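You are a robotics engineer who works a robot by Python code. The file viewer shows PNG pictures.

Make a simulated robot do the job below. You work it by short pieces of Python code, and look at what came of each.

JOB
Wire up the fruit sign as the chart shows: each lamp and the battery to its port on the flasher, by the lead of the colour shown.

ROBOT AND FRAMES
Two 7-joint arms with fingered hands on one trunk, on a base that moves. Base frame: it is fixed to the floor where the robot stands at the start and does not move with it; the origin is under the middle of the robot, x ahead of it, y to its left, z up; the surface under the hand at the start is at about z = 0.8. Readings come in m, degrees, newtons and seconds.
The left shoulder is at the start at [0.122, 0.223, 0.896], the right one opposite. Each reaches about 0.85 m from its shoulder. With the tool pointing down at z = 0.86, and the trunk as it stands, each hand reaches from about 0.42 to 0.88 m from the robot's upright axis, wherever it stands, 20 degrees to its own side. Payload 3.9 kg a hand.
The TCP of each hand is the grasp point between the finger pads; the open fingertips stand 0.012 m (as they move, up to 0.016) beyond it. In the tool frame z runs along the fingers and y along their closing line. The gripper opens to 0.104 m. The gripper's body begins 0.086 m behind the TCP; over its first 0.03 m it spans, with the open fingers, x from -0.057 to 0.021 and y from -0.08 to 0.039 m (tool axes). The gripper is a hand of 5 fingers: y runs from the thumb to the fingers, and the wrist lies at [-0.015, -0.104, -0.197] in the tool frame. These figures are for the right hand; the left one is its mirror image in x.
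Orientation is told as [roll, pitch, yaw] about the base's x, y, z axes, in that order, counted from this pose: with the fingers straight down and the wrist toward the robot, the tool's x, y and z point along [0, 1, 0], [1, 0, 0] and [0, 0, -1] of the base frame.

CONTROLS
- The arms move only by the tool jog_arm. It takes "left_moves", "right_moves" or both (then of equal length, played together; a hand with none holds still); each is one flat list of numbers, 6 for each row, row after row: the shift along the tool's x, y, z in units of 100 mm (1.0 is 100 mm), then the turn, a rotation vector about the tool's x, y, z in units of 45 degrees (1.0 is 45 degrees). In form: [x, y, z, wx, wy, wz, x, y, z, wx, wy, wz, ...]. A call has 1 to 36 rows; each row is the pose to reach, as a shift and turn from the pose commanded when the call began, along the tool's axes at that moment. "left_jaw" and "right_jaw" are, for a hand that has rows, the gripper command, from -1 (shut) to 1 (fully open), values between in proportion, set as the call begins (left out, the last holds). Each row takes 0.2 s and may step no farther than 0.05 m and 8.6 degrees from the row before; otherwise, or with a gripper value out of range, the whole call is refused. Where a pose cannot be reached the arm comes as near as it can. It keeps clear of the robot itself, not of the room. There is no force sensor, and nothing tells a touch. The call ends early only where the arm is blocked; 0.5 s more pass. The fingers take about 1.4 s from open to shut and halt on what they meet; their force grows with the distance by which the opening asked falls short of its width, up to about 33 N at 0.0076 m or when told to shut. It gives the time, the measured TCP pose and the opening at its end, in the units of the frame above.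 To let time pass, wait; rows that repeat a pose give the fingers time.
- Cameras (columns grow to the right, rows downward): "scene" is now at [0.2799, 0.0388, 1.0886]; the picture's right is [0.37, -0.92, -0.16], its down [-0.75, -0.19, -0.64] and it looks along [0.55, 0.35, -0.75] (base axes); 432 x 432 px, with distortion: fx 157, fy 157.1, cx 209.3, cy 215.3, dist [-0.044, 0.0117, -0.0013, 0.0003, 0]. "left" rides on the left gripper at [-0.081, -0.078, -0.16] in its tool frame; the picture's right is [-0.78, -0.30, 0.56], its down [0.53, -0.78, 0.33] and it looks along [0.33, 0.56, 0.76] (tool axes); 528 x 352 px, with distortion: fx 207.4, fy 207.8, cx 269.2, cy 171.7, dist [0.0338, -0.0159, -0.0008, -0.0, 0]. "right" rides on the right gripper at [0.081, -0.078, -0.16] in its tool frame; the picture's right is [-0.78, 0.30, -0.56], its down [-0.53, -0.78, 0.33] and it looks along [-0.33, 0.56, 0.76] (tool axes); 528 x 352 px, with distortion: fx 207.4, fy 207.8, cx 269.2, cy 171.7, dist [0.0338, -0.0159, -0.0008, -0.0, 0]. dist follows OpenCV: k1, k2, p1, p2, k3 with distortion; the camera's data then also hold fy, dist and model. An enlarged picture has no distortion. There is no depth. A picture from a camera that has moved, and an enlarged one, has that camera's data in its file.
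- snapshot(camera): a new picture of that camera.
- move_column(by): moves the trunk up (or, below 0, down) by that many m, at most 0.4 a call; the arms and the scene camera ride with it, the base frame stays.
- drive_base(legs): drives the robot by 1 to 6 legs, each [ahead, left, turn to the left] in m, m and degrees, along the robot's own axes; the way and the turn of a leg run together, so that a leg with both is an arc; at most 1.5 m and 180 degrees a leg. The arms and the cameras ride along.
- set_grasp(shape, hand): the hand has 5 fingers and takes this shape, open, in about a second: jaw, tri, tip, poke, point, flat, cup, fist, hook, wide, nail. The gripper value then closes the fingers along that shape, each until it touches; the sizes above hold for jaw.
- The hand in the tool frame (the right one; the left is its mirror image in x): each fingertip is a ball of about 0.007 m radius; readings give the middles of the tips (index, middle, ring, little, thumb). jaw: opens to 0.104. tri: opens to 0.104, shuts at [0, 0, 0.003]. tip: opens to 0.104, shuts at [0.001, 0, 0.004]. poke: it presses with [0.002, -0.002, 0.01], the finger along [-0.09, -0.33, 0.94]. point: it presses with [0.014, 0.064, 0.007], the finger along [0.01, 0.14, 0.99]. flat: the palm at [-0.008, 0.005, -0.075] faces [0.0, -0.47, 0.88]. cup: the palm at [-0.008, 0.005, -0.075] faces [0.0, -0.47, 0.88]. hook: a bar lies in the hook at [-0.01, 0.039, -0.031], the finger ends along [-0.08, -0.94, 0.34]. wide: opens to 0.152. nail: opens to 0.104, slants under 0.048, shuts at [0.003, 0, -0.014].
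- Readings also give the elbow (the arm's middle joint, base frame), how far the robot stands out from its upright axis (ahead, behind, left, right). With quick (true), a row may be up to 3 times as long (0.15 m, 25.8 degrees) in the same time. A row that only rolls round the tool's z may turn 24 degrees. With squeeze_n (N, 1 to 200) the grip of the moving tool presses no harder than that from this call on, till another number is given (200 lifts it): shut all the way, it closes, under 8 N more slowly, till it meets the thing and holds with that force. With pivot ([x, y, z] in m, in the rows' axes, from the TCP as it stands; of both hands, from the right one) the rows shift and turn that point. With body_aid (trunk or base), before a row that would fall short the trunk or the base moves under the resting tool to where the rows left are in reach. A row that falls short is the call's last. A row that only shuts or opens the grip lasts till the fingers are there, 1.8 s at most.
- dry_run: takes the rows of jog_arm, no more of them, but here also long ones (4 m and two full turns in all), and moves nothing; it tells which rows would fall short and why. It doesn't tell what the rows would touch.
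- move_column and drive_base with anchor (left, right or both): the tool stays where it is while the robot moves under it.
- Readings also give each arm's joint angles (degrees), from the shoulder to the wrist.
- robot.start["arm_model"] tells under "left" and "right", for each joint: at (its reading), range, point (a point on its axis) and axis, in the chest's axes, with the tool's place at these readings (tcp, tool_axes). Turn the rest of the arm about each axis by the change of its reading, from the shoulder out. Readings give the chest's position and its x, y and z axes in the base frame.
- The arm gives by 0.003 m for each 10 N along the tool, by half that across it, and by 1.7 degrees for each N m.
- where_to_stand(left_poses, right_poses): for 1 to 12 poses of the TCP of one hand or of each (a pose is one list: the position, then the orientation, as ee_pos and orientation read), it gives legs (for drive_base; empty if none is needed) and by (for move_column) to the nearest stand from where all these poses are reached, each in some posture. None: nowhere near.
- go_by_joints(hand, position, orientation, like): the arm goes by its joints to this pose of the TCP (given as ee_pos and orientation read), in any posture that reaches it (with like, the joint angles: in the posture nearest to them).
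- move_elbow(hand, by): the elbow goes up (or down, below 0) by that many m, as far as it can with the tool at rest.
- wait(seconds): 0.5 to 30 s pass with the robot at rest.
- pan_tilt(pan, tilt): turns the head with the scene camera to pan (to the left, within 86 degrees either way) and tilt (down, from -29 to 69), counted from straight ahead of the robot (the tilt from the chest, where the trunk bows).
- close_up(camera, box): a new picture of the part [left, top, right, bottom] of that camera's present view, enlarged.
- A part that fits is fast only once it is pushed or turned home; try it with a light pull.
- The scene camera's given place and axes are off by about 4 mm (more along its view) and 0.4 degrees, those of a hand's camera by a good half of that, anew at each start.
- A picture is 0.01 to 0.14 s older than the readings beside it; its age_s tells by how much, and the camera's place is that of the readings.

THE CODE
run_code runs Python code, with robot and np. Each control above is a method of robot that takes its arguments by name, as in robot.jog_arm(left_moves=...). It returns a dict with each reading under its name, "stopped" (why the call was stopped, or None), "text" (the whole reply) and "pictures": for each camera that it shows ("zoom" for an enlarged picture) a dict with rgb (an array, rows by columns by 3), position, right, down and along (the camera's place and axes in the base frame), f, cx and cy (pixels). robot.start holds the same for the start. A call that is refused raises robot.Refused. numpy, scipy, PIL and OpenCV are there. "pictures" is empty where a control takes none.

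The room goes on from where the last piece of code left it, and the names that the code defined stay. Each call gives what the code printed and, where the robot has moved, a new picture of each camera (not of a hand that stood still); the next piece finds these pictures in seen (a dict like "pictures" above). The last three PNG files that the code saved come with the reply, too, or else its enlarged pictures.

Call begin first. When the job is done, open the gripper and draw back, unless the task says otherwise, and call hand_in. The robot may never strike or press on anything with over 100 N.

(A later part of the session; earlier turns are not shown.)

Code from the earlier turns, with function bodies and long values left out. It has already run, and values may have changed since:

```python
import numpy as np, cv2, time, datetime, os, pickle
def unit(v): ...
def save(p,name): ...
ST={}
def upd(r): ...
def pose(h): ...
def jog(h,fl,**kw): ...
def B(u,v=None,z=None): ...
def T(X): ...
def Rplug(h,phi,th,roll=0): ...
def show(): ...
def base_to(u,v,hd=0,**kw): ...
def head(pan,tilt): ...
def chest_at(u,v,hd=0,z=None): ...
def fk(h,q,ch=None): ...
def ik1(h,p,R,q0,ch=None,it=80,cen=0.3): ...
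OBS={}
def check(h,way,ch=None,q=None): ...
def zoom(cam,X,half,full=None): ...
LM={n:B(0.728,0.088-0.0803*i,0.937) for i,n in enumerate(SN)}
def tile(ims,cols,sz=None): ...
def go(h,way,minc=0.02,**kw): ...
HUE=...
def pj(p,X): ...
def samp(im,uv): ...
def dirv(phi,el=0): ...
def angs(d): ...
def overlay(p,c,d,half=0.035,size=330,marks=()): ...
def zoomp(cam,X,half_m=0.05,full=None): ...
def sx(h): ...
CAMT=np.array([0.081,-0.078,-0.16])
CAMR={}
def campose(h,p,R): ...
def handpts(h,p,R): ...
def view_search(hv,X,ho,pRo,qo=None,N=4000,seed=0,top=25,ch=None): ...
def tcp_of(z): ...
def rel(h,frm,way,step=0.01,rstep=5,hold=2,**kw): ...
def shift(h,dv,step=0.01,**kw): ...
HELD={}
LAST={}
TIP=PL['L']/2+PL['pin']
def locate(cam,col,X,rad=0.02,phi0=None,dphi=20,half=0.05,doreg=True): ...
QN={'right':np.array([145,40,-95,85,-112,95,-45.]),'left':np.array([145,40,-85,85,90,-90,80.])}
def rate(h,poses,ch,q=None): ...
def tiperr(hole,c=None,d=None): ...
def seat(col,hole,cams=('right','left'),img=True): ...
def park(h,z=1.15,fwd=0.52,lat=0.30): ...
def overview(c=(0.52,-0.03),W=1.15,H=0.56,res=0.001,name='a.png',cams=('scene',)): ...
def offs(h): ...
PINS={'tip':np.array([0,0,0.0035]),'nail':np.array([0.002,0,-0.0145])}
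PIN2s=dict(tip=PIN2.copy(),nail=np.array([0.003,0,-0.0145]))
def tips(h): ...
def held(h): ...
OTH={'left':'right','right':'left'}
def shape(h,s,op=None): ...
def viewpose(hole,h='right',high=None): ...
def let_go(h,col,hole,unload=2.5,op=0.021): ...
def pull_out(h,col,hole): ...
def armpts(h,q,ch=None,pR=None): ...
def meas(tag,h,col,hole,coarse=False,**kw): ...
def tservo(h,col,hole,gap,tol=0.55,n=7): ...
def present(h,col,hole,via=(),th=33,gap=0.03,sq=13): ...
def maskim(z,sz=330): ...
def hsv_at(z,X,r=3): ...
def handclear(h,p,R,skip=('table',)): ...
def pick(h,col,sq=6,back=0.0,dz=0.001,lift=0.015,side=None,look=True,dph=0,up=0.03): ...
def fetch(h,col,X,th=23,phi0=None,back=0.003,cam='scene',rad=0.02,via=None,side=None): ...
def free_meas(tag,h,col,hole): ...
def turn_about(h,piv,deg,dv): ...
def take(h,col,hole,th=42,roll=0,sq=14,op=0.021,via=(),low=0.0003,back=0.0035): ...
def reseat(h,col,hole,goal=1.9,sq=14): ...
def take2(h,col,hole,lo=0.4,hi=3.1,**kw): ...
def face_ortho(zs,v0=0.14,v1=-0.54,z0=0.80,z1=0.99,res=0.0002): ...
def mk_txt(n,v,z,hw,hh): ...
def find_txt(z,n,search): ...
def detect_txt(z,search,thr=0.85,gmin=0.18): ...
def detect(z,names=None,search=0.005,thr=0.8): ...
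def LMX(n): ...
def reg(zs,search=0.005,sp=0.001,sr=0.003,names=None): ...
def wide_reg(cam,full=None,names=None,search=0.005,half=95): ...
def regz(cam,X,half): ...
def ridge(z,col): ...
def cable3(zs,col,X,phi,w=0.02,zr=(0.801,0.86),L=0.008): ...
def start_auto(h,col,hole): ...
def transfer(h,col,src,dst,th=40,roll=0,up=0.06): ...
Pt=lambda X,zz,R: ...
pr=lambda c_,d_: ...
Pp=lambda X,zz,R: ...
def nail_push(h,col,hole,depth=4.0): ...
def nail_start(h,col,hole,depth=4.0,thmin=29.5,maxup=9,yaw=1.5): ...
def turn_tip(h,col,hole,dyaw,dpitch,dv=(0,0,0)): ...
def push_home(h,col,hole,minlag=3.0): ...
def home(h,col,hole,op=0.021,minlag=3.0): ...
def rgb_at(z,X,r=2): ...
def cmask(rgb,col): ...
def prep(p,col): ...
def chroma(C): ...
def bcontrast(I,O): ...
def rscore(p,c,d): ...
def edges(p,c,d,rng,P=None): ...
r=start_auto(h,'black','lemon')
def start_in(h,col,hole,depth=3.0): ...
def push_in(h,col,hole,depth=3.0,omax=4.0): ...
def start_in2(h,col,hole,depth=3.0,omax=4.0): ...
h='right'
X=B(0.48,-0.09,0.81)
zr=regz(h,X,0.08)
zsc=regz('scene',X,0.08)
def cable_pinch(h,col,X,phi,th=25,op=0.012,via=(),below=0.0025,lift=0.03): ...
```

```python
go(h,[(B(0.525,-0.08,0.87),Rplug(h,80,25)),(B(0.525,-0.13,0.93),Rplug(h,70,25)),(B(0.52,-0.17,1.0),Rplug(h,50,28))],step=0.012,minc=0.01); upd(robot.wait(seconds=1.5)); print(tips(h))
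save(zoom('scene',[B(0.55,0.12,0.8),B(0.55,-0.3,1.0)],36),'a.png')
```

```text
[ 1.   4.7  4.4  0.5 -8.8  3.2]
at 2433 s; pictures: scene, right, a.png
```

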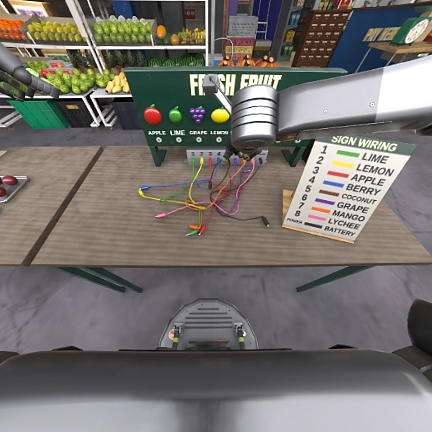

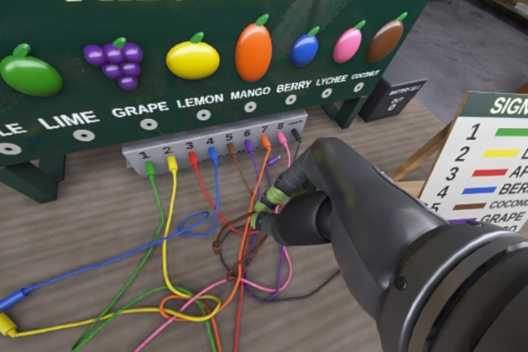

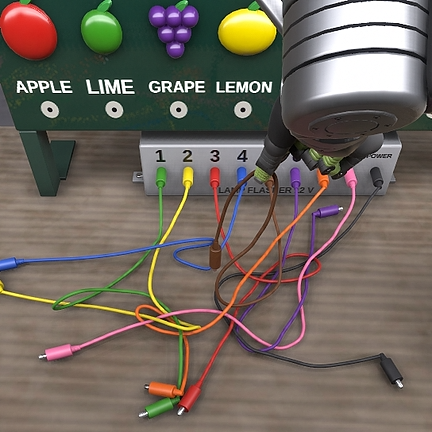

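```python
def dangle(h,col,cams=('scene',),zr=(0.08,0.24),w=0.08):
    p,R=pose(h); X0=p-[0,0,np.mean(zr)]; zs=[zoomp(cam,X0,0.11) for cam in (h,)+tuple(cams)]
    g=np.arange(-w,w,0.002); G=np.stack(np.meshgrid(p[0]+g,p[1]+g,np.arange(max(0.81,p[2]-zr[1]),p[2]-zr[0],0.002)),-1); S=np.ones(G.shape[:-1])
    for z in zs:
        k=z['f']/((X0-z['position'])@z['along'])*0.0055; S*=np.minimum(samp(ridge(z,col),pj(z,G))/k,1)
    m=S>S.max()*0.9; X=G[m].mean(0); ims=[]
    for z in zs:
        im=z['rgb'].copy(); cv2.drawMarker(im,tuple(pj(z,X).astype(int).tolist()),(0,255,255),cv2.MARKER_CROSS,12,1); ims.append(im)
    save(tile(ims,len(ims)),'a.png'); print('hangs',T(X),'offset',T(X-p),round(float(S.max()),2)); return T(X-p)
go(h,[(B(0.53,-0.26,1.01),Rplug(h,15,30)),(B(0.54,-0.315,1.0),Rplug(h,0,30))],step=0.012,minc=0.01); upd(robot.wait(seconds=2))
o=dangle(h,'brown')
```

```text
hangs [ 0.5855 -0.2938  0.8717] offset [ 0.0459  0.0243 -0.1287] 1.0
at 2438 s; pictures: scene, right, a.png
```

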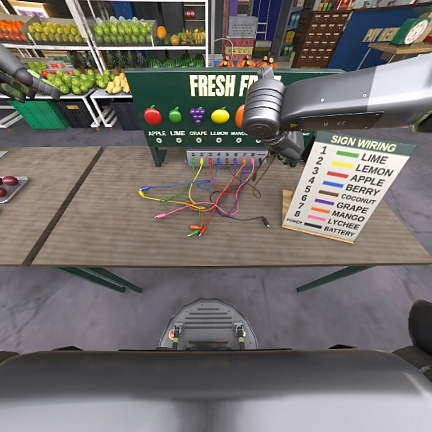

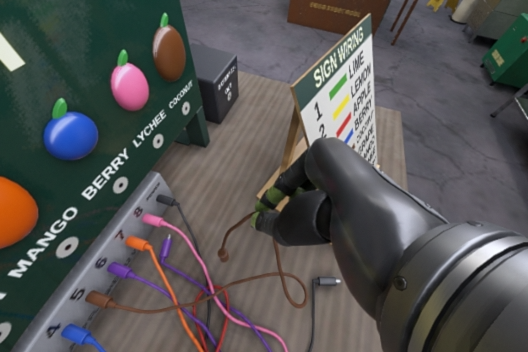

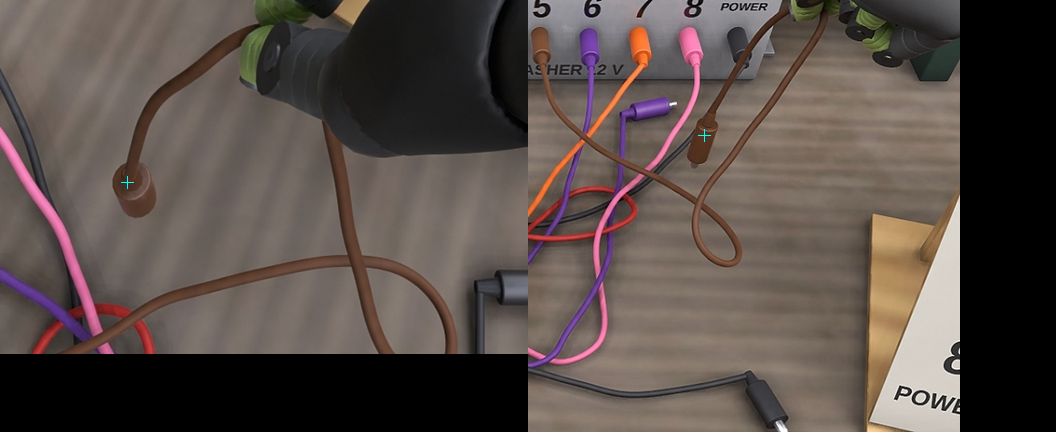

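```python
def lay(h,o,tgt,phi,R,back=0.09,zend=0.845,minc=0.008):
    td=np.array([tgt[0]-o[0],tgt[1]-o[1],0.823-o[2]]); b=-T(dirv(phi))
    go(h,[(B(*(td+[0,0,0.014])),R)],step=0.006,minc=minc); upd(robot.wait(seconds=1.5))
    e=td+b*back; e[2]=zend
    go(h,[(B(*(td+[0,0,-0.002])),R),(B(*(td+b*0.04+[0,0,-0.032])),R),(B(*((td+b*0.04+[0,0,-0.032]+e)/2+b*0.008)),R),(B(*e),R)],step=0.008,minc=minc); upd(robot.wait(seconds=0.5))
    save(zoomp(h,B(tgt[0]-0.02,tgt[1],0.81),0.1),'a.png')
R=Rplug(h,-20,30); go(h,[(B(0.555,-0.34,1.0),R)],step=0.008,minc=0.01); upd(robot.wait(seconds=2)); o=dangle(h,'brown'); o[2]-=0.005
lay(h,o,(0.615,-0.352),-15,R,back=0.08)
```

```text
hangs [ 0.6049 -0.3313  0.8689] offset [ 0.0485  0.0065 -0.1311] 1.0
at 2451 s; pictures: scene, right, a.png
```

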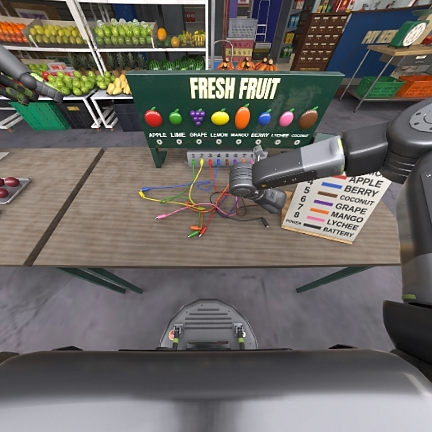

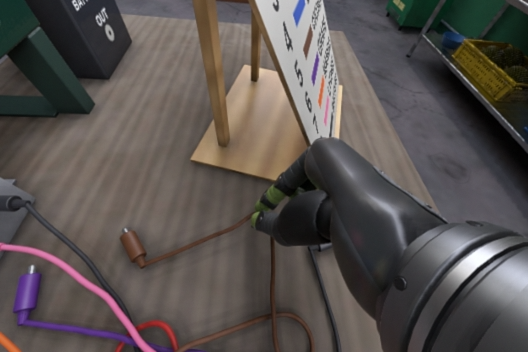

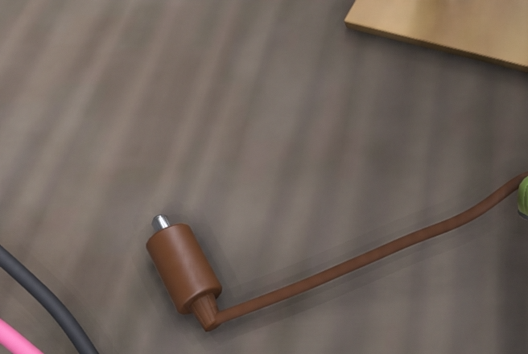

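```python
p,R=pose(h); go(h,[(B(0.448,-0.325,0.835),R)],step=0.012,minc=0.006); upd(robot.wait(seconds=0.5))
c,d,z,inf=locate(h,'brown',B(0.585,-0.325,0.807),0.03,-50,40); save(overlay(z,c,d,0.06,360),'a.png')
```

```text
locate right brown [ 0.5884 -0.3185] -18.8 {'n': [46], 'med': 0.064, 'sc': [0.7], 'blob': 1, 'reg': 0}
at 2453 s; pictures: scene, right, a.png
```

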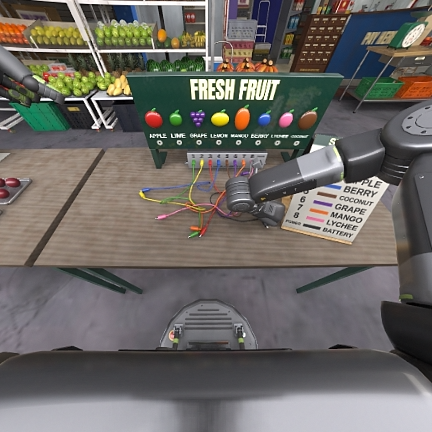

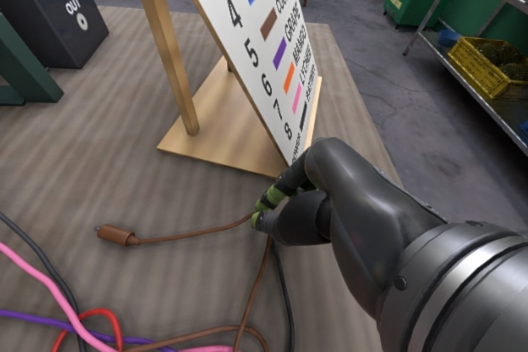

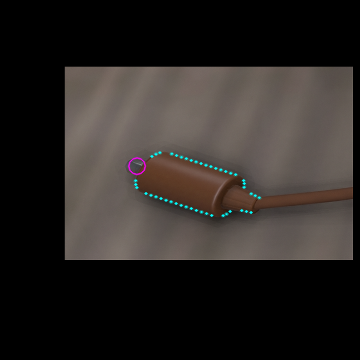

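```python
jog(h,[0]*6*6,jaw=0.022/0.052-1); shift(h,B(0,0.012,0.05),0.012); shift(h,B(0.02,0.06,0.1),0.025); park('right')
base_to(-0.01,0.08,0); head(-25,42)
for roll,th in [(0,38),(-15,38),(-22,38)]:
    R=Rplug('right',0,th,roll); g=LM['coconut']-dirv(0)*0.0175-R@PIN2s['tip']; g2=g+B(-0.04,0,0.01)
    print(roll,handclear('right',g,R),handclear('right',g2,R),[ (vb,)+rate('right',[(g2,R),(g,R)],chest_at(-0.01,vb,0))[:2] for vb in (-0.05,0.0,0.08) if rate('right',[(g2,R),(g,R)],chest_at(-0.01,vb,0))])
R=Rplug('right',0,38,-15); g=LM['coconut']-dirv(0)*0.024-R@PIN2s['tip']; qo=ik1('right',g,R,QN['right'])[0]
for o_ in view_search('left',LM['coconut']-dirv(0)*0.012,'right',(g,R),qo,N=6000): print(np.round(o_[:4],1),T(o_[4]),np.round(o_[6:9],2),T(campose('left',o_[4],o_[5])[0]))
print(T(campose('right',g,R)[0]))
```

```text
0 (-0.006, 'wrist', 'chart') (-0.036, 'wrist2', 'chart') [(-0.05, np.float64(26.367471511084357), (-0.012, 'fore', 'chart')), (0.0, np.float64(23.606014345511504), (-0.011, 'fore', 'chart')), (0.08, np.float64(16.074990010900965), (-0.011, 'fore', 'chart'))]
-15 (0.007, 'cam', 'lamps') (-0.011, 'wrist2', 'chart') [(-0.05, np.float64(22.832511420421383), (-0.005, 'fore', 'chart')), (0.0, np.float64(20.73793908067853), (0.0, 'fore', 'chart')), (0.08, np.float64(19.617706149760632), (0.012, 'fore', 'chart'))]
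-22 (0.007, 'cam', 'lamps') (-0.001, 'wrist2', 'chart') [(-0.05, np.float64(19.04426173304273), (0.007, 'fore', 'chart')), (0.0, np.float64(16.221540747831142), (0.012, 'fore', 'chart')), (0.08, np.float64(13.835987670723142), (0.019, 'fore', 'chart'))]
[ 0.6695 -0.3638  1.0871]
at 2465 s; pictures: scene, right, left
```

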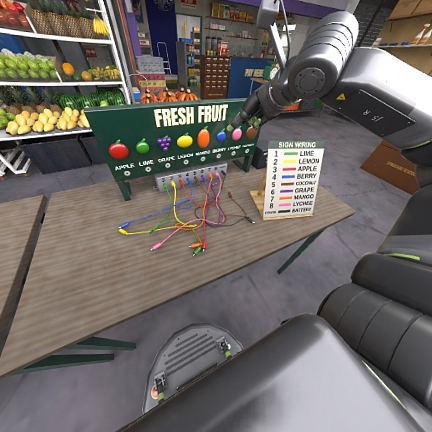

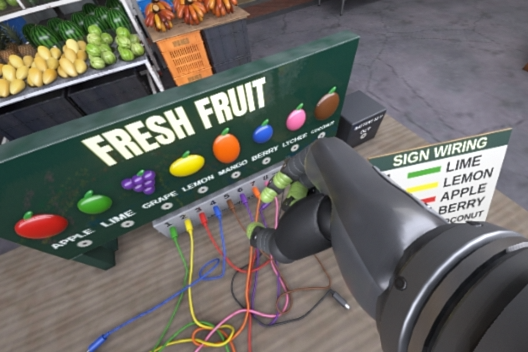

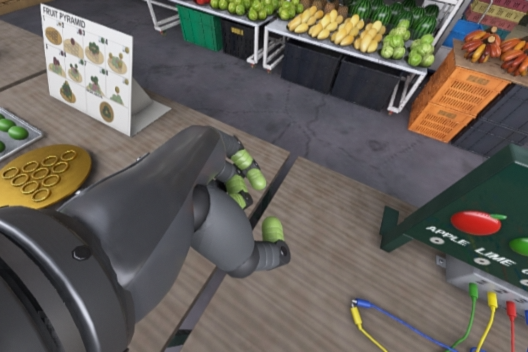

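```python
_e1=cTR-cTL; _e2=cBL-cTL; _L1,_L2=np.linalg.norm(_e1),np.linalg.norm(_e2); _e1=_e1/_L1; _e2=unit(_e2-_e1*(_e2@_e1))
def dchart(X):
    a=np.clip((X-cTL)@_e1,0,_L1); b=np.clip((X-cTL)@_e2,0,_L2); d=np.linalg.norm(X-(cTL+a*_e1+b*_e2))-0.005
    for P0 in (B(0.5362,-0.4567,0),B(0.491,-0.6147,0)): d=min(d,np.linalg.norm(X-(P0+[0,0,np.clip(X[2],0.8,1.025)]))-0.009)
    return d
def clear(h,q,ch=None,pR=None):
    best=(9,'','')
    for n,X,r in armpts(h,q,ch,pR):
        x=T(X)
        for o,E in OBS.items():
            if o in('post1','post2'): continue
            d=dchart(X)-r if o=='chart' else (E[:,:3]@x+E[:,3]).max()-r
            if d<best[0]: best=(round(float(d),3),n,o)
    return best
def armchart(h,q,ch=None): 
    out={}
    for n,X,r in armpts(h,q,ch): out[n]=round(min(out.get(n,9),float(dchart(X)-r)),3)
    return out
for roll in (-20,-28,-36):
    R=Rplug('right',-3,37,roll); g=LM['coconut']-dirv(0)*0.0175-R@PIN2s['tip']; g2=g+B(-0.022,0,0.0)
    for vb,hd in [(0.0,0),(0.1,0),(0.1,-20),(0.2,-20),(0.3,-30)]:
        ch=chest_at(-0.01,vb,hd); q,e,m=ik1('right',g2,R,QN['right'],ch,it=40,cen=0.15); print(roll,vb,hd,round(e,3),round(m),armchart('right',q,ch),q.round(),T(fk('right',q,ch)[2][3]).round(2))
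```

```text
-20 0.0 0 0.0 21 {'upper': 0.17, 'fore': 0.019, 'wrist': 0.037, 'wrist2': 0.023, 'palm': 0.032, 'cam': 0.114} [ 107.   40. -118.   68. -143.   79.  -39.] [ 0.29 -0.42  1.12]
-20 0.1 0 0.0 19 {'upper': 0.196, 'fore': 0.033, 'wrist': 0.037, 'wrist2': 0.023, 'palm': 0.032, 'cam': 0.114} [ 104.   46. -115.   57. -145.   66.  -47.] [ 0.27 -0.35  1.11]
-20 0.1 -20 0.023 3 {'upper': 0.228, 'fore': 0.039, 'wrist': 0.033, 'wrist2': 0.013, 'palm': 0.016, 'cam': 0.1} [  93.    0. -120.    5. -124.   47.  -66.] [ 0.26 -0.23  1.06]
-20 0.2 -20 0.071 1 {'upper': 0.268, 'fore': 0.039, 'wrist': 0.034, 'wrist2': -0.004, 'palm': -0.019, 'cam': 0.074} [  91.    9. -126.    3. -115.   37.  -70.] [ 0.24 -0.17  1.04]
-20 0.3 -30 0.188 0 {'upper': 0.344, 'fore': 0.08, 'wrist': 0.075, 'wrist2': 0.027, 'palm': -0.03, 'cam': 0.07} [  87.    8. -134.    2. -106.   29.  -71.] [ 0.17 -0.11  1.02]
-28 0.0 0 0.0 17 {'upper': 0.166, 'fore': 0.026, 'wrist': 0.051, 'wrist2': 0.035, 'palm': 0.035, 'cam': 0.126} [ 106.   37. -123.   67. -147.   81.  -37.] [ 0.3  -0.41  1.12]
-28 0.1 0 0.0 13 {'upper': 0.192, 'fore': 0.04, 'wrist': 0.051, 'wrist2': 0.035, 'palm': 0.035, 'cam': 0.126} [ 104.   44. -120.   57. -151.   68.  -43.] [ 0.28 -0.34  1.11]
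-28 0.1 -20 0.017 17 {'upper': 0.225, 'fore': 0.05, 'wrist': 0.045, 'wrist2': 0.022, 'palm': 0.016, 'cam': 0.112} [  96.    5. -127.   19. -134.   52.  -53.] [ 0.26 -0.25  1.07]
-28 0.2 -20 0.061 3 {'upper': 0.268, 'fore': 0.05, 'wrist': 0.045, 'wrist2': 0.009, 'palm': -0.008, 'cam': 0.096} [  91.    8. -131.    5. -125.   37.  -61.] [ 0.24 -0.17  1.04]
-28 0.3 -30 0.169 0 {'upper': 0.345, 'fore': 0.083, 'wrist': 0.078, 'wrist2': 0.03, 'palm': -0.028, 'cam': 0.086} [  88.    7. -142.    2. -116.   28.  -57.] [ 0.17 -0.1   1.02]
-36 0.0 0 0.0 13 {'upper': 0.16, 'fore': 0.034, 'wrist': 0.063, 'wrist2': 0.046, 'palm': 0.038, 'cam': 0.14} [ 106.   35. -127.   66. -151.   84.  -35.] [ 0.31 -0.4   1.12]
-36 0.1 0 0.0 9 {'upper': 0.187, 'fore': 0.047, 'wrist': 0.063, 'wrist2': 0.046, 'palm': 0.038, 'cam': 0.14} [ 103.   42. -125.   57. -155.   71.  -40.] [ 0.29 -0.33  1.11]
-36 0.1 -20 0.017 16 {'upper': 0.223, 'fore': 0.061, 'wrist': 0.055, 'wrist2': 0.032, 'palm': 0.02, 'cam': 0.127} [  94.    3. -131.   19. -141.   54.  -48.] [ 0.26 -0.24  1.06]
-36 0.2 -20 0.056 3 {'upper': 0.267, 'fore': 0.061, 'wrist': 0.055, 'wrist2': 0.021, 'palm': 0.002, 'cam': 0.116} [  90.    7. -134.    5. -135.   38.  -53.] [ 0.25 -0.16  1.03]
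-36 0.3 -30 0.153 0 {'upper': 0.347, 'fore': 0.092, 'wrist': 0.086, 'wrist2': 0.039, 'palm': -0.029, 'cam': 0.11} [  87.    5. -143.    2. -130.   28.  -46.] [ 0.18 -0.09  1.02]
at 2465 s; pictures: none, as the robot has not moved
```

```python
def view_low(hv,X,ho,pRo,qo,N=20000,seed=0,zmin=0.87,umax=0.69,top=3,ch=None):
    rs=np.random.RandomState(seed); sg=1 if hv=='left' else -1; oth=handpts(ho,*pRo)+[(Y,r) for n,Y,r in armpts(ho,qo,ch) if n=='fore']; OP=np.array([o[0] for o in oth]);OR=np.array([o[1] for o in oth]); cand=[]; q0=QN[hv]
    wo=T(campose(ho,*pRo)[0]-X); ao=np.degrees(np.arctan2(abs(wo[1]),wo[2]))
    for i in range(N):
        ph,th,ro=sg*rs.uniform(-135,-60),rs.uniform(55,100),sg*rs.uniform(-25,60); R=Rplug(hv,ph,th,ro); Rc=R@CAMR[hv]
        px=np.array([sg*rs.uniform(50,200),rs.uniform(-120,110),207.]); D=rs.uniform(0.33,0.5); w=Rc@unit(px); cam=X-w*D; p=cam-R@(CAMT*sx(hv)); tw=T(w)
        if not 0.25<tw[0]<0.6: continue
        a=np.degrees(np.arctan2(abs(tw[1]),-tw[2]))
        if a<ao+22: continue
        hp=handpts(hv,p,R); HP=np.array([o[0] for o in hp]);HRr=np.array([o[1] for o in hp]); Tp=T(HP)
        if (Tp[:,2]-HRr).min()<zmin or (Tp[:,0]+HRr).max()>umax: continue
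        if (np.linalg.norm(HP[:,None]-OP[None],axis=2)-HRr[:,None]-OR[None]).min()<0.05: continue
        t=np.clip((OP[2:]-cam)@w,0,D); vis=(np.linalg.norm(OP[2:]-cam-t[:,None]*w,axis=1)-OR[2:]).min()
        if vis<0.008: continue
        cand.append((-min(a,92)+D*60,ph,th,ro,p,R,a,vis,D))
    cand.sort(key=lambda c:c[0]); out=[]
    for c in cand[:150]:
        q,e,m=ik1(hv,c[4],c[5],q0,ch,it=30)
        if e<0.002 and m>8 and clear(hv,q,ch)[0]>0.03: out.append(c+(q,m))
        if len(out)>=top: break
    print(len(cand),'own angle',round(ao)); return out
R=Rplug('right',0,37,-24); g=LM['coconut']-dirv(0)*0.026-R@PIN2s['tip']; qo=ik1('right',g,R,QN['right'])[0]
VS=view_low('left',LM['coconut']-dirv(0)*0.010,'right',(g,R),qo)
for o_ in VS: print(np.round(o_[:4],1),T(o_[4]),np.round(o_[6:9],2),T(campose('left',o_[4],o_[5])[0]),o_[9].round(),round(o_[10]))
```

```text
30 own angle 47
[-45.5 -91.6  81.9 -22.7] [ 0.6059 -0.2465  0.9406] [71.36  0.01  0.43] [ 0.5777 -0.0986  1.0653] [ 83. -15. -84.  42.  83. -16.  95.] 8
[ -45.4 -108.    66.     5.1] [ 0.6084 -0.1887  0.9274] [73.98  0.01  0.48] [ 0.5576 -0.0532  1.059 ] [  98.  -11. -125.   41.   41.   21.  142.] 12
[-45.3 -79.9  77.5  -3.8] [ 0.6478 -0.1571  0.9373] [75.04  0.01  0.5 ] [ 0.5545 -0.0328  1.0559] [ 69.  -4. -63.  60.  21. -23. 116.] 19
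at 2465 s; pictures: none, as the robot has not moved
```

```python
R=Rplug('right',0,37,-18); g=LM['coconut']-dirv(0)*0.026-R@PIN2s['tip']; qo=ik1('right',g,R,QN['right'])[0]
VS=view_low('left',LM['coconut']-dirv(0)*0.010,'right',(g,R),qo,N=60000,top=6)
for o_ in VS: print(np.round(o_[:4],1),T(o_[4]),np.round(o_[6:9],3),T(campose('left',o_[4],o_[5])[0]),o_[9].round(),round(o_[10]))
h='right'
assert fetch(h,'brown',B(0.588,-0.3185,0.807),phi0=-19,back=0.0045,via=[(B(0.55,-0.25,1.0),Rplug(h,-15,25))])
present(h,'brown','lemon',via=[(B(0.59,-0.29,0.92),Rplug(h,-10,28))])
r=start_auto(h,'brown','lemon'); print(r)
```

```text
232 own angle 41
[-56.1 -82.2  57.   42.9] [ 0.6553 -0.1874  0.9232] [82.414  0.009  0.438] [ 0.4818 -0.1203  0.9837] [ 64. -14. -63.  49. -57. -20. 137.] 9
[-54.6 -86.8  57.6  58. ] [ 0.6426 -0.1534  0.9642] [83.849  0.011  0.487] [ 0.4657 -0.0715  0.9797] [ 66.  -4. -68.  59. -85. -20. 162.] 10
[-53.7 -78.1  68.   47.9] [ 0.6475 -0.1655  0.9573] [82.276  0.01   0.476] [ 0.4739 -0.0815  0.9899] [ 63.  -9. -62.  55. -83. -18. 164.] 8
[-52.8 -95.5  60.7  52.6] [ 0.6374 -0.1664  0.9624] [82.686  0.011  0.498] [ 0.482  -0.0511  0.9909] [ 57. -13. -39.  52. -45.  13. 103.] 10
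[-52.7 -98.4  55.   36.7] [ 0.6171 -0.1764  0.914 ] [81.899  0.01   0.486] [ 0.4741 -0.0698  0.9943] [ 67.  -4. -68.  59. -15.  -8. 108.] 19
[-52.4 -99.4  63.6  33.6] [ 0.6217 -0.2222  0.9291] [79.824  0.009  0.457] [ 0.4967 -0.0927  1.0055] [ 70. -14. -65.  40.  -7.   7. 106.] 9
locate scene brown [ 0.5884 -0.3206] -16.1 {'n': [40], 'med': 0.247, 'sc': [0.57], 'blob': 1, 'reg': 0}
locate right brown [ 0.5512 -0.3101] 11.0 {'n': [10], 'med': 0.008, 'sc': [0.13], 'blob': 1, 'reg': 0}
Traceback (most recent call last):
  File "code245", line 5, in <module>
    assert fetch(h,'brown',B(0.588,-0.3185,0.807),phi0=-19,back=0.0045,via=[(B(0.55,-0.25,1.0),Rplug(h,-15,25))])
           ~~~~~^^^^^^^^^^^^^^^^^^^^^^^^^^^^^^^^^^^^^^^^^^^^^^^^^^^^^^^^^^^^^^^^^^^^^^^^^^^^^^^^^^^^^^^^^^^^^^^^^
  File "code156", line 4, in fetch
    ok=nail_pick(h,col,c,phi0=ph,cam='none',th=th,back=back,side=side,via=[(c+B(-0.02,0,0.14),Rplug(h,ph,th))] if via is None else via)
AssertionError: hover fit
at 2474 s; pictures: scene, right, a.png
```

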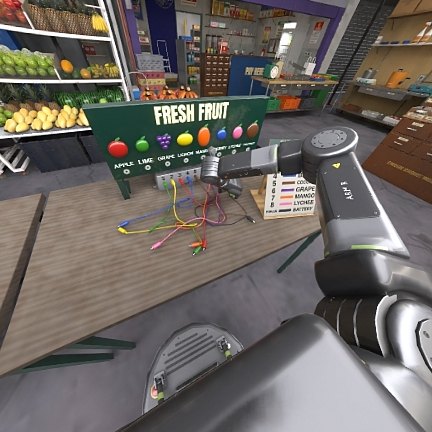

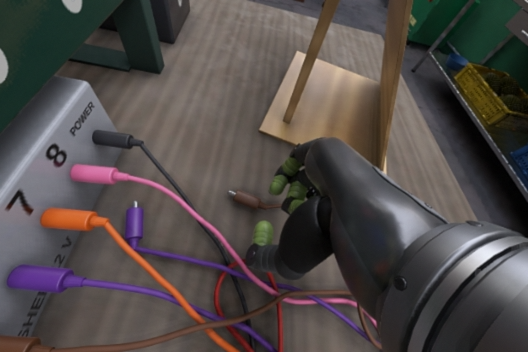

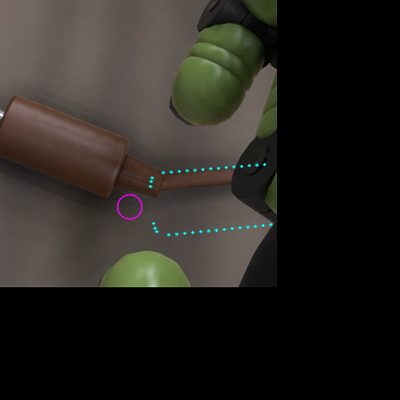

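```python
X=B(0.5884,-0.3195,0.807); z=prep(zoomp(h,X,0.05),'brown'); print([hsv_at(z,X+dirv(-17+90)*t+[0,0,0.002]) for t in (-0.012,-0.005,-0.002,0,0.005,0.012)]); m0=maskim(z)
HUE['brown']=(15,16,0.245,0.08,0.78)
c,d,z,inf=locate(h,'brown',X,0.008,-17,10); LAST.update(c=c,d=d,z=z,th=23,rev=False); save(np.vstack([m0,maskim(z)]),'b.png'); save(overlay(z,c,d,0.04,330),'a.png')
```

```text
[array([24.43,  0.14,  0.4 ], dtype=float32), array([15.69,  0.34,  0.43], dtype=float32), array([7.91, 0.21, 0.45], dtype=float32), array([12.48,  0.29,  0.38], dtype=float32), array([17.88,  0.5 ,  0.26], dtype=float32), array([23.32,  0.15,  0.21], dtype=float32)]
locate right brown [ 0.5871 -0.3188] -17.4 {'n': [50], 'med': 0.181, 'sc': [0.72], 'blob': 1, 'reg': 0}
at 2474 s; pictures: b.png, a.png
```

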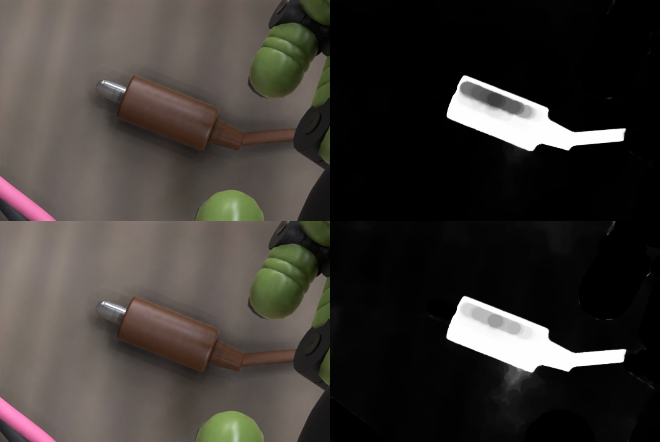

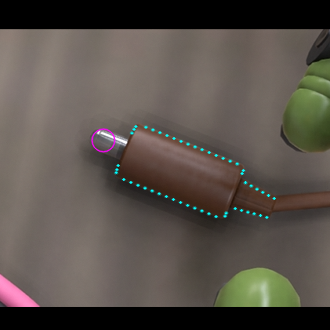

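```python
HUE['brown']=(15,16,0.265,0.08,0.78)
assert pick(h,'brown',sq=8,dz=0.0003,back=0.0045,lift=0.02); jog(h,[0]*18,jaw=-1,squeeze_n=12)
present(h,'brown','lemon',via=[(B(0.59,-0.29,0.92),Rplug(h,-10,28))])
r=start_auto(h,'brown','lemon'); print(r)
```

```text
locate right brown [ 0.5877 -0.32  ] -15.6 {'n': [46], 'med': 0.193, 'sc': [0.6], 'blob': 1, 'reg': 0}
picked 0.0079 [  2.8   9.4 -12.6   2.3 -14.3 -15.5]
first tip [-26.   -4.1   3.2] ang 0.1 14.9 hold (-1.1, 7.2, 18.2) n [34, 12] med 0.08 reg [15, 19] op 6.8
second tip [-26.   -4.6   1.9] ang -1.4 11.3 hold (-0.5, 6.9, 21.8) n [36, 12] med 0.10 reg [15, 19] op 6.8
lean 27.5 camera gap at start 0.0396
near tip [-7.5  1.2  0.2] ang 2.3 7.2 hold (-0.6, 6.9, 20.6) n [38, 17] med 0.11 reg [8, 18] op 7.1
servo tip [-1.8  0.6  0.2] ang 3.0 8.7 hold (-1.3, 6.9, 18.9) n [38, 17] med 0.09 reg [7, 19] op 7.1
servo tip [-1.4  0.8  0.7] ang 2.8 8.4 hold (-1.2, 6.8, 19.3) n [38, 16] med 0.08 reg [8, 19] op 7.1
servo tip [-1.6  0.7  0.8] ang 3.3 9.4 hold (-0.9, 6.8, 18.4) n [38, 16] med 0.08 reg [8, 19] op 7.1
servo tip [-1.7 -0.   0. ] ang 3.1 9.0 hold (-1.4, 6.9, 18.8) n [38, 17] med 0.08 reg [7, 18] op 7.1
push 1.4 tip [-0.5 -0.5 -0.4] ang 3.7 7.7 hold (-1.7, 6.7, 20.0) n [38, 17] med 0.09 reg [8, 18] op 7.1
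push 1.4 tip [-0.1 -0.1  0.2] ang 4.5 7.4 hold (-1.3, 6.3, 20.2) n [37, 17] med 0.07 reg [8, 18] op 7.1
push 1.4 tip [ 1.1 -0.1  0.2] ang 4.2 8.4 hold (-1.7, 5.9, 19.3) n [37, 15] med 0.08 reg [8, 18] op 6.9
push 1.7 tip [ 1.7 -0.   0.2] ang 4.0 8.3 hold (-1.4, 5.8, 19.4) n [37, 15] med 0.08 reg [7, 19] op 6.9
push 1.7 tip [ 2.5 -0.1  0.2] ang 3.6 6.0 hold (-2.1, 5.4, 21.5) n [39, 13] med 0.10 reg [6, 19] op 6.9
push 1.7 tip [3.5 0.6 1.1] ang 2.4 5.4 hold (0.2, 4.5, 22.2) n [38, 12] med 0.12 reg [2, 19] op 8.3
push 1.7 tip [4.  0.9 1.7] ang 2.9 4.5 hold (-1.4, 4.4, 23.1) n [38, 10] med 0.10 reg [3, 19] op 8.4
camera gap 0.0267
True
at 2500 s; pictures: scene, right, left, a.png
```

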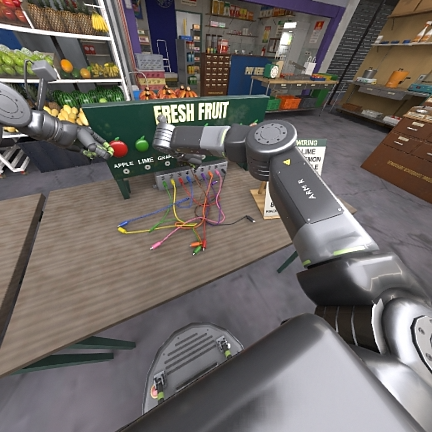

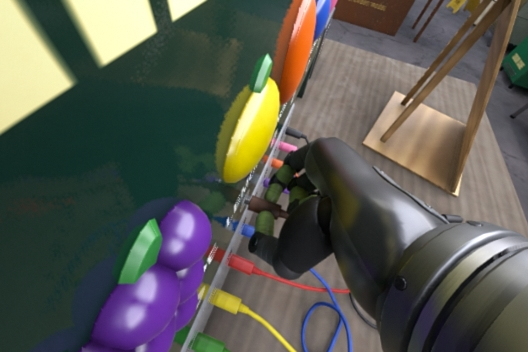

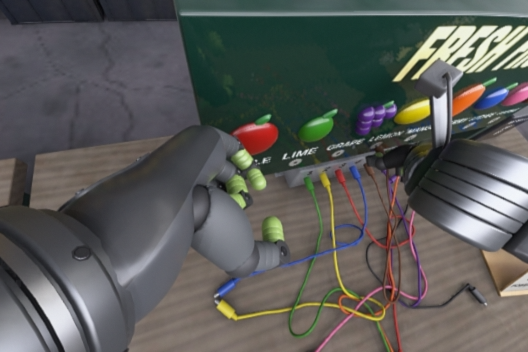

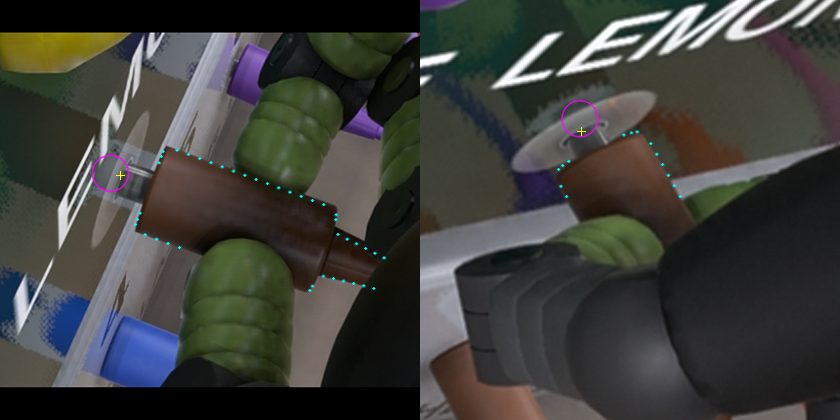

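```python
e=let_go(h,'brown','lemon',unload=2.0,op=0.024); print(e); assert e[0]>2.5
print(take2(h,'brown','lemon',lo=0.0,hi=2.2,low=0.0003))
pull_out(h,'brown','lemon'); ra=offs(h)[2]
TH=max(37,ra); Rc=Rplug(h,0,TH,-18); ct,dt=HELD[h]; print(angs(Rc@dt))
def tip_at(h,X,R): ct,dt=HELD[h]; return (X-R@(ct+dt*TIP),R)
way=[tip_at(h,LM['mango']-dirv(0)*0.022,Rplug(h,0,TH,-10)),tip_at(h,LM['berry']-dirv(0)*0.018,Rc)]
print(check(h,way+[tip_at(h,LM['coconut']-dirv(0)*0.012,Rc)]))
go(h,way,step=0.012,rstep=3,minc=0.004); print(held(h),armchart(h,np.array(ST[h+'_joint angles']))); show()
```

```text
seat lemon brown tip [ 4.1 -0.1  0.2] ang 1.4 3.1 {'n': [47, 27], 'med': 0.042, 'sc': [0.72, 0.38]}
[ 4.0921 -0.052   0.2401]
seat lemon brown tip [ 4.2 -0.2 -0. ] ang 1.1 2.6 {'n': [34, 46], 'med': 0.056, 'sc': [0.49, 0.71]}
regrasp err [0.0443 0.1165 0.4095] 10
held tip [ 4.1 -0.2  0.2] ang 0.9 3.4 hold (-0.4, 3.2, 38.7) n [24, 13] med 0.08 reg [13, 22] op 10.7
again with 0.00118
seat lemon brown tip [ 4.1 -0.4 -0.2] ang 0.0 2.2 {'n': [38, 42], 'med': 0.072, 'sc': [0.57, 0.66]}
regrasp err [ 0.5335  0.3025 -0.1332] 10
held tip [4.  0.3 0.4] ang 5.9 0.8 hold (2.8, 3.8, 41.0) n [30, 14] med 0.10 reg [13, 22] op 9.4
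again with 0.0007800000000000001
seat lemon brown tip [ 4.1 -0.4 -0. ] ang -0.3 -0.1 {'n': [40, 47], 'med': 0.072, 'sc': [0.6, 0.73]}
regrasp err [ 1.3354  0.1082 -0.8964] 10
regrasp err [ 0.205   0.3349 -0.2227]
held tip [4.  0.1 0.4] ang 1.0 0.9 hold (1.5, 3.4, 40.8) n [25, 13] med 0.07 reg [13, 22] op 8.4
(1.5, 3.4, 40.8)
out tip [-17.8   1.3   1.1] ang 1.7 -0.3 hold (2.0, 3.3, 42.0) n [31, 14] med 0.06 reg [17, 18] op 8.4
(np.float64(1.665064027872903), np.float64(-0.5570009762720265))
((0.008, 'wrist2', 'chart'), np.float64(0.0), 17, array([ 109.,   50., -122.,   67., -147.,   63.,  -37.]))
True {'upper': 0.198, 'fore': 0.139, 'wrist': 0.173, 'wrist2': 0.141, 'palm': 0.106, 'cam': 0.219}
left T [0.6349 0.1287 0.976 ] o [-47.8, 7.9, 23.1] open 0.0286 q [84.0, 33.3, -63.2, 79.6, 82.0, -54.9, 60.1] elb [0.316  0.4645 1.0288]
right T [ 0.6831 -0.3222  0.9347] o [42.2, -17.9, -66.7] open 0.0084 q [114.6, 36.6, -129.0, 81.9, -140.1, 81.3, -22.7] elb [ 0.2992 -0.3301  1.1518]
base T [-0.0096  0.0754] 0.5500000000000007 chest [0.0006 0.0743 1.0896] trav [-0.205, 0.187] t 2548.2
at 2548 s; pictures: scene, right, left, a.png
```

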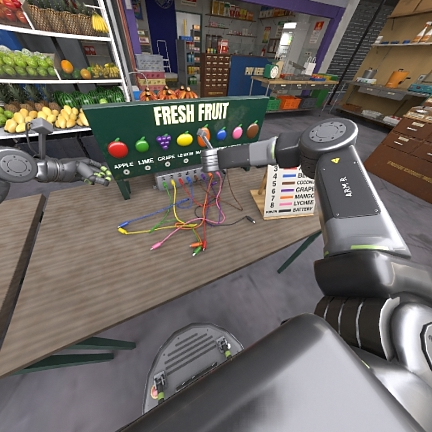

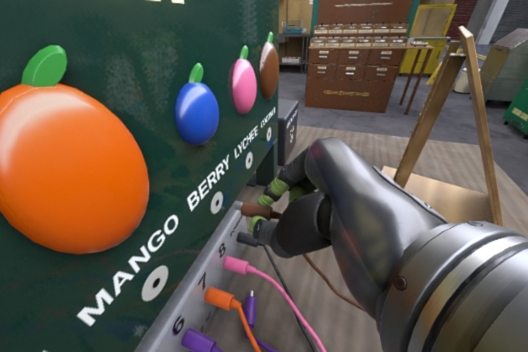

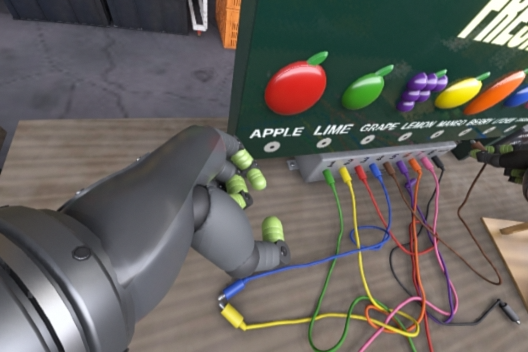

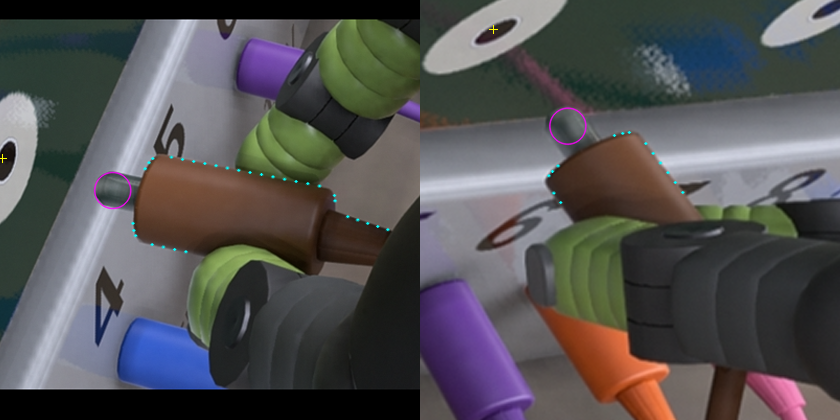

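```python
Rc=Rplug(h,-2,38.5,-21); w1=tip_at(h,LM['lychee']-dirv(0)*0.014,Rc); w2=tip_at(h,LM['coconut']-dirv(0)*0.011,Rc); print(check(h,[w1,w2]),angs(Rc@HELD[h][1]))
go(h,[w1,(w2[0]+B(0,0.03,0),Rc)],step=0.01,rstep=3,minc=0.012); print(held(h),armchart(h,np.array(ST[h+'_joint angles'])))
save(zoom('scene',[cTL+B(0,0.08,0.08),cTL+B(0,-0.08,-0.1)],36),'b.png')
VIEW={'coconut':(VS[4][4],VS[4][5])}
_vp1=viewpose if '_vp1' not in globals() else _vp1
def viewpose(hole,h='right',high=None): return VIEW[hole] if hole in VIEW else _vp1(hole,h,high)
vp=VIEW['coconut']; wv=[(B(0.60,0.02,0.97),Rplug('left',-95,52,15)),(vp[0]+[0,0,0.02],vp[1]),vp]; print(check('left',wv))
go('left',wv,step=0.02,minc=0.015); upd(robot.wait(seconds=0.5))
```

```text
((0.021, 'wrist2', 'chart'), np.float64(0.0), 18, array([ 110.,   46., -125.,   64., -144.,   67.,  -40.])) (np.float64(-1.6186999114757576), np.float64(-3.9103301047473216))
True {'upper': 0.2, 'fore': 0.053, 'wrist': 0.062, 'wrist2': 0.04, 'palm': 0.04, 'cam': 0.129}
((0.048, 'upper', 'table'), np.float64(0.0), 17, array([ 62.,  -6., -60.,  60.,  13.,  -8.,  71.]))
at 2557 s; pictures: scene, right, left, b.png
```

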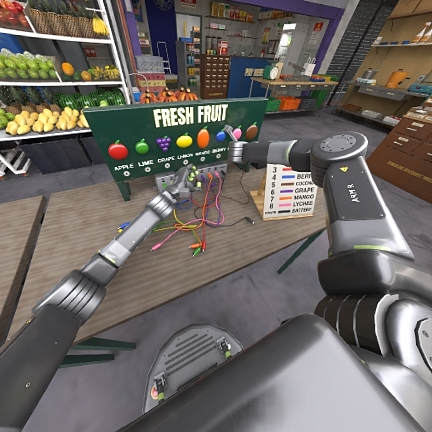

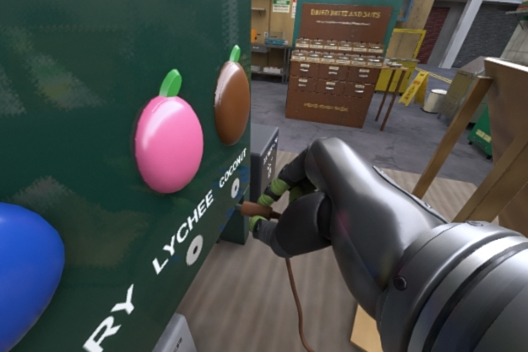

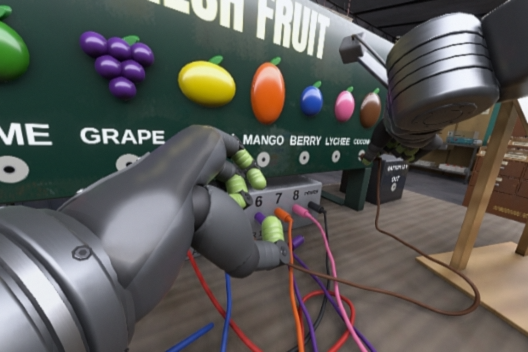

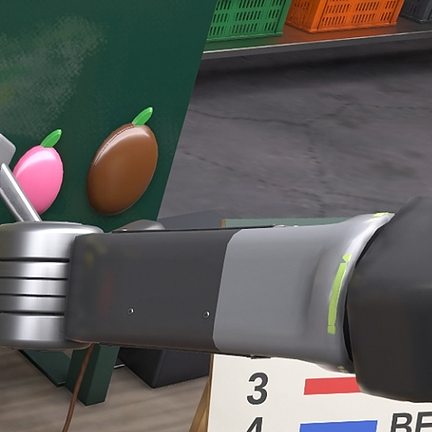

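```python
go(h,[w2],step=0.008,minc=0.012); upd(robot.wait(seconds=0.5)); print(armchart(h,np.array(ST[h+'_joint angles'])))
meas('first',h,'brown','coconut',coarse=True); meas('second',h,'brown','coconut')
```

```text
{'upper': 0.201, 'fore': 0.027, 'wrist': 0.031, 'wrist2': 0.017, 'palm': 0.028, 'cam': 0.107}
first tip [-11.1  -1.9   0.1] ang -1.8 -3.3 hold (2.3, 3.3, 41.5) n [31, 11] med 0.10 reg [5, 11] op 9.7
second tip [-11.1  -1.9   0.1] ang -1.9 -3.3 hold (2.4, 3.3, 41.6) n [31, 11] med 0.10 reg [5, 11] op 9.7
at 2558 s; pictures: scene, right, a.png
```

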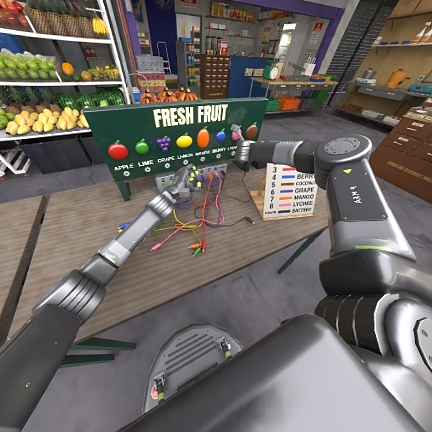

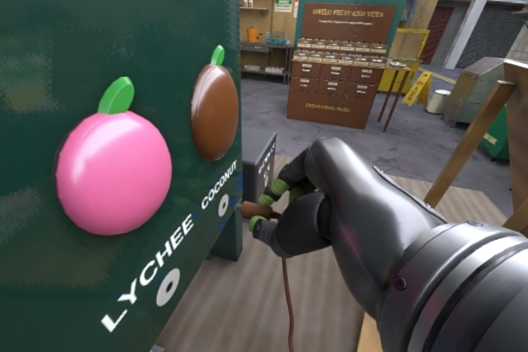

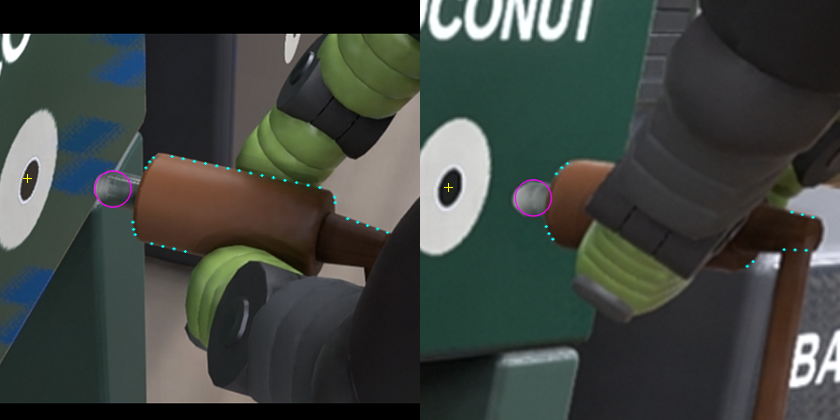

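```python
def let_go(h,col,hole,unload=2.5,op=0.021):
    if unload: shift(h,B(-unload/1000,0,0),0.002)
    jog(h,[0]*6*4,jaw=op/0.052-1); R=pose(h)[1]; n=dirv(0); up=unit(-R[:,2]+n*(R[:,2]@n))
    shift(h,up*0.022-n*0.003,0.006)
    shift(h,B(-0.004,0.028,0.012) if hole=='coconut' else B(-0.022,0.012*sx(h)[0],0.012),0.012)
    c,d,zs,inf=seat(col,hole,cams=(h,OTH[h])); LAST.update(c=c,d=d,zs=zs); return tiperr(hole)
assert tservo(h,'brown','coconut',0.005,tol=1.2,n=3) and tservo(h,'brown','coconut',0.0015,tol=0.7)
assert start_in2(h,'brown','coconut'); print(home(h,'brown','coconut'))
```

```text
servo tip [-5.  -0.2  0.4] ang -1.7 -3.1 hold (1.8, 3.5, 41.3) n [31, 12] med 0.11 reg [4, 13] op 9.7
servo tip [-1.9  0.4 -1.1] ang -1.9 -3.2 hold (2.3, 3.4, 41.5) n [31, 12] med 0.10 reg [4, 13] op 9.7
servo tip [-1.8 -1.  -0.8] ang -1.6 -3.5 hold (2.2, 3.4, 41.7) n [31, 11] med 0.09 reg [4, 13] op 9.2
servo tip [-2.  -0.3  0.3] ang -1.9 -3.7 hold (2.6, 3.1, 41.8) n [31, 11] med 0.09 reg [4, 13] op 9.1
push 1.0 tip [-1.3  0.   0.3] ang -1.5 -3.5 hold (2.3, 3.3, 41.6) n [31, 11] med 0.09 reg [4, 13] op 9.1
push 1.0 tip [-0.   0.2 -0.3] ang -1.0 -4.4 hold (2.0, 3.1, 42.3) n [31, 11] med 0.09 reg [4, 13] op 9.1
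push 1.5 tip [ 0.7  0.2 -0.3] ang -0.2 -3.1 hold (2.0, 2.8, 40.8) n [31, 12] med 0.10 reg [4, 13] op 9.1
push 1.5 tip [ 1.3  0.1 -0.4] ang 0.1 -2.0 hold (2.3, 2.6, 39.6) n [30, 12] med 0.11 reg [4, 13] op 9.1
push 1.5 tip [ 2.2  0.3 -0.3] ang 3.8 -0.9 hold (1.7, 2.1, 37.2) n [30, 15] med 0.10 reg [4, 13] op 9.1
push 1.5 tip [ 3.   0.3 -0.3] ang 2.7 -0.9 hold (1.8, 2.2, 37.6) n [30, 15] med 0.12 reg [4, 12] op 9.0
push 1.5 tip [ 3.6  0.3 -0.2] ang 3.3 1.1 hold (1.5, 2.0, 35.5) n [30, 15] med 0.12 reg [4, 12] op 9.0
push 2.0 tip [ 4.4  0.1 -0.4] ang 2.6 0.9 hold (2.0, 1.8, 35.8) n [30, 15] med 0.11 reg [4, 13] op 9.1
push 2.0 tip [ 5.2 -0.  -0.5] ang 1.8 -1.2 hold (1.9, 1.4, 38.0) n [29, 13] med 0.11 reg [4, 13] op 9.1
push 2.0 tip [ 8.8  0.7 -0. ] ang -0.4 0.4 hold (3.0, 2.0, 37.4) n [29, 12] med 0.07 reg [4, 12] op 9.3
push 1.5 tip [ 9.   0.3 -0.3] ang 0.4 0.0 hold (2.7, 1.7, 37.4) n [30, 10] med 0.09 reg [4, 11] op 9.3
push 1.5 tip [ 9.1  0.1 -0.3] ang 0.8 0.1 hold (2.3, 1.2, 37.1) n [26, 10] med 0.09 reg [2, 12] op 9.3
lag 3.5
seat coconut brown tip [ 9.1 -0.1 -0.3] ang 0.2 0.2 {'n': [36, 41], 'med': 0.071, 'sc': [0.55, 0.62]}
SEATED coconut brown
True
at 2576 s; pictures: scene, right, a.png
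```

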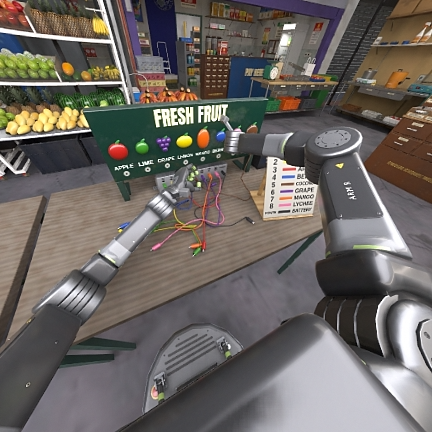

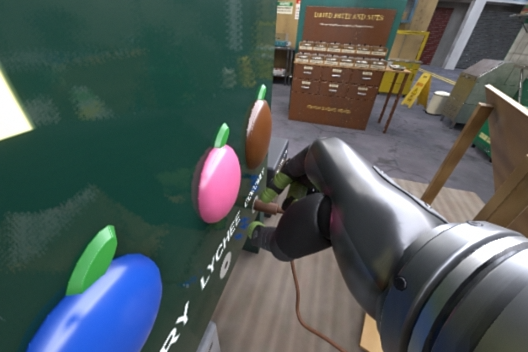

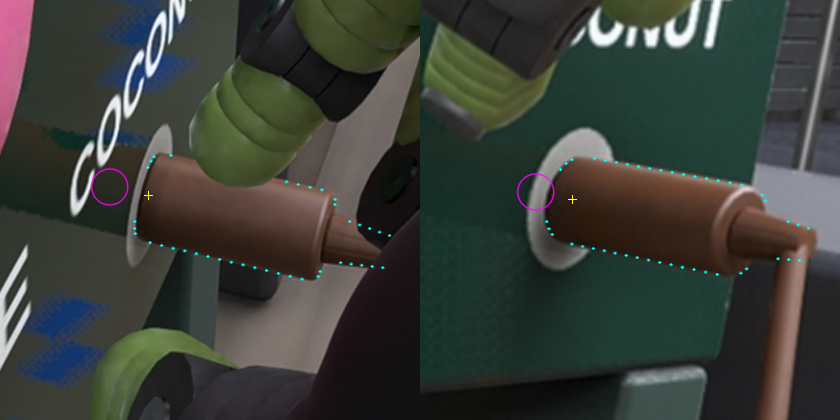

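```python
go('left',[(vp[0]+B(-0.03,0.03,0.04),vp[1]),(B(0.56,0.1,1.02),Rplug('left',-80,50))],step=0.025,minc=0.015); park('left',z=1.17)
p,R=pose(h); go(h,[(p+B(-0.015,0.05,0.01),R),(p+B(-0.05,0.16,0.03),Rplug(h,0,40,-10)),(B(0.56,-0.2,1.08),Rplug(h,15,40))],step=0.02,minc=0.005); park('right')
base_to(-0.03,-0.03,0); head(0,48)
overview(c=(0.53,-0.1),W=0.86,H=0.5,res=0.00075);
```

```text
at 2593 s; pictures: scene, right, left, a.png
```

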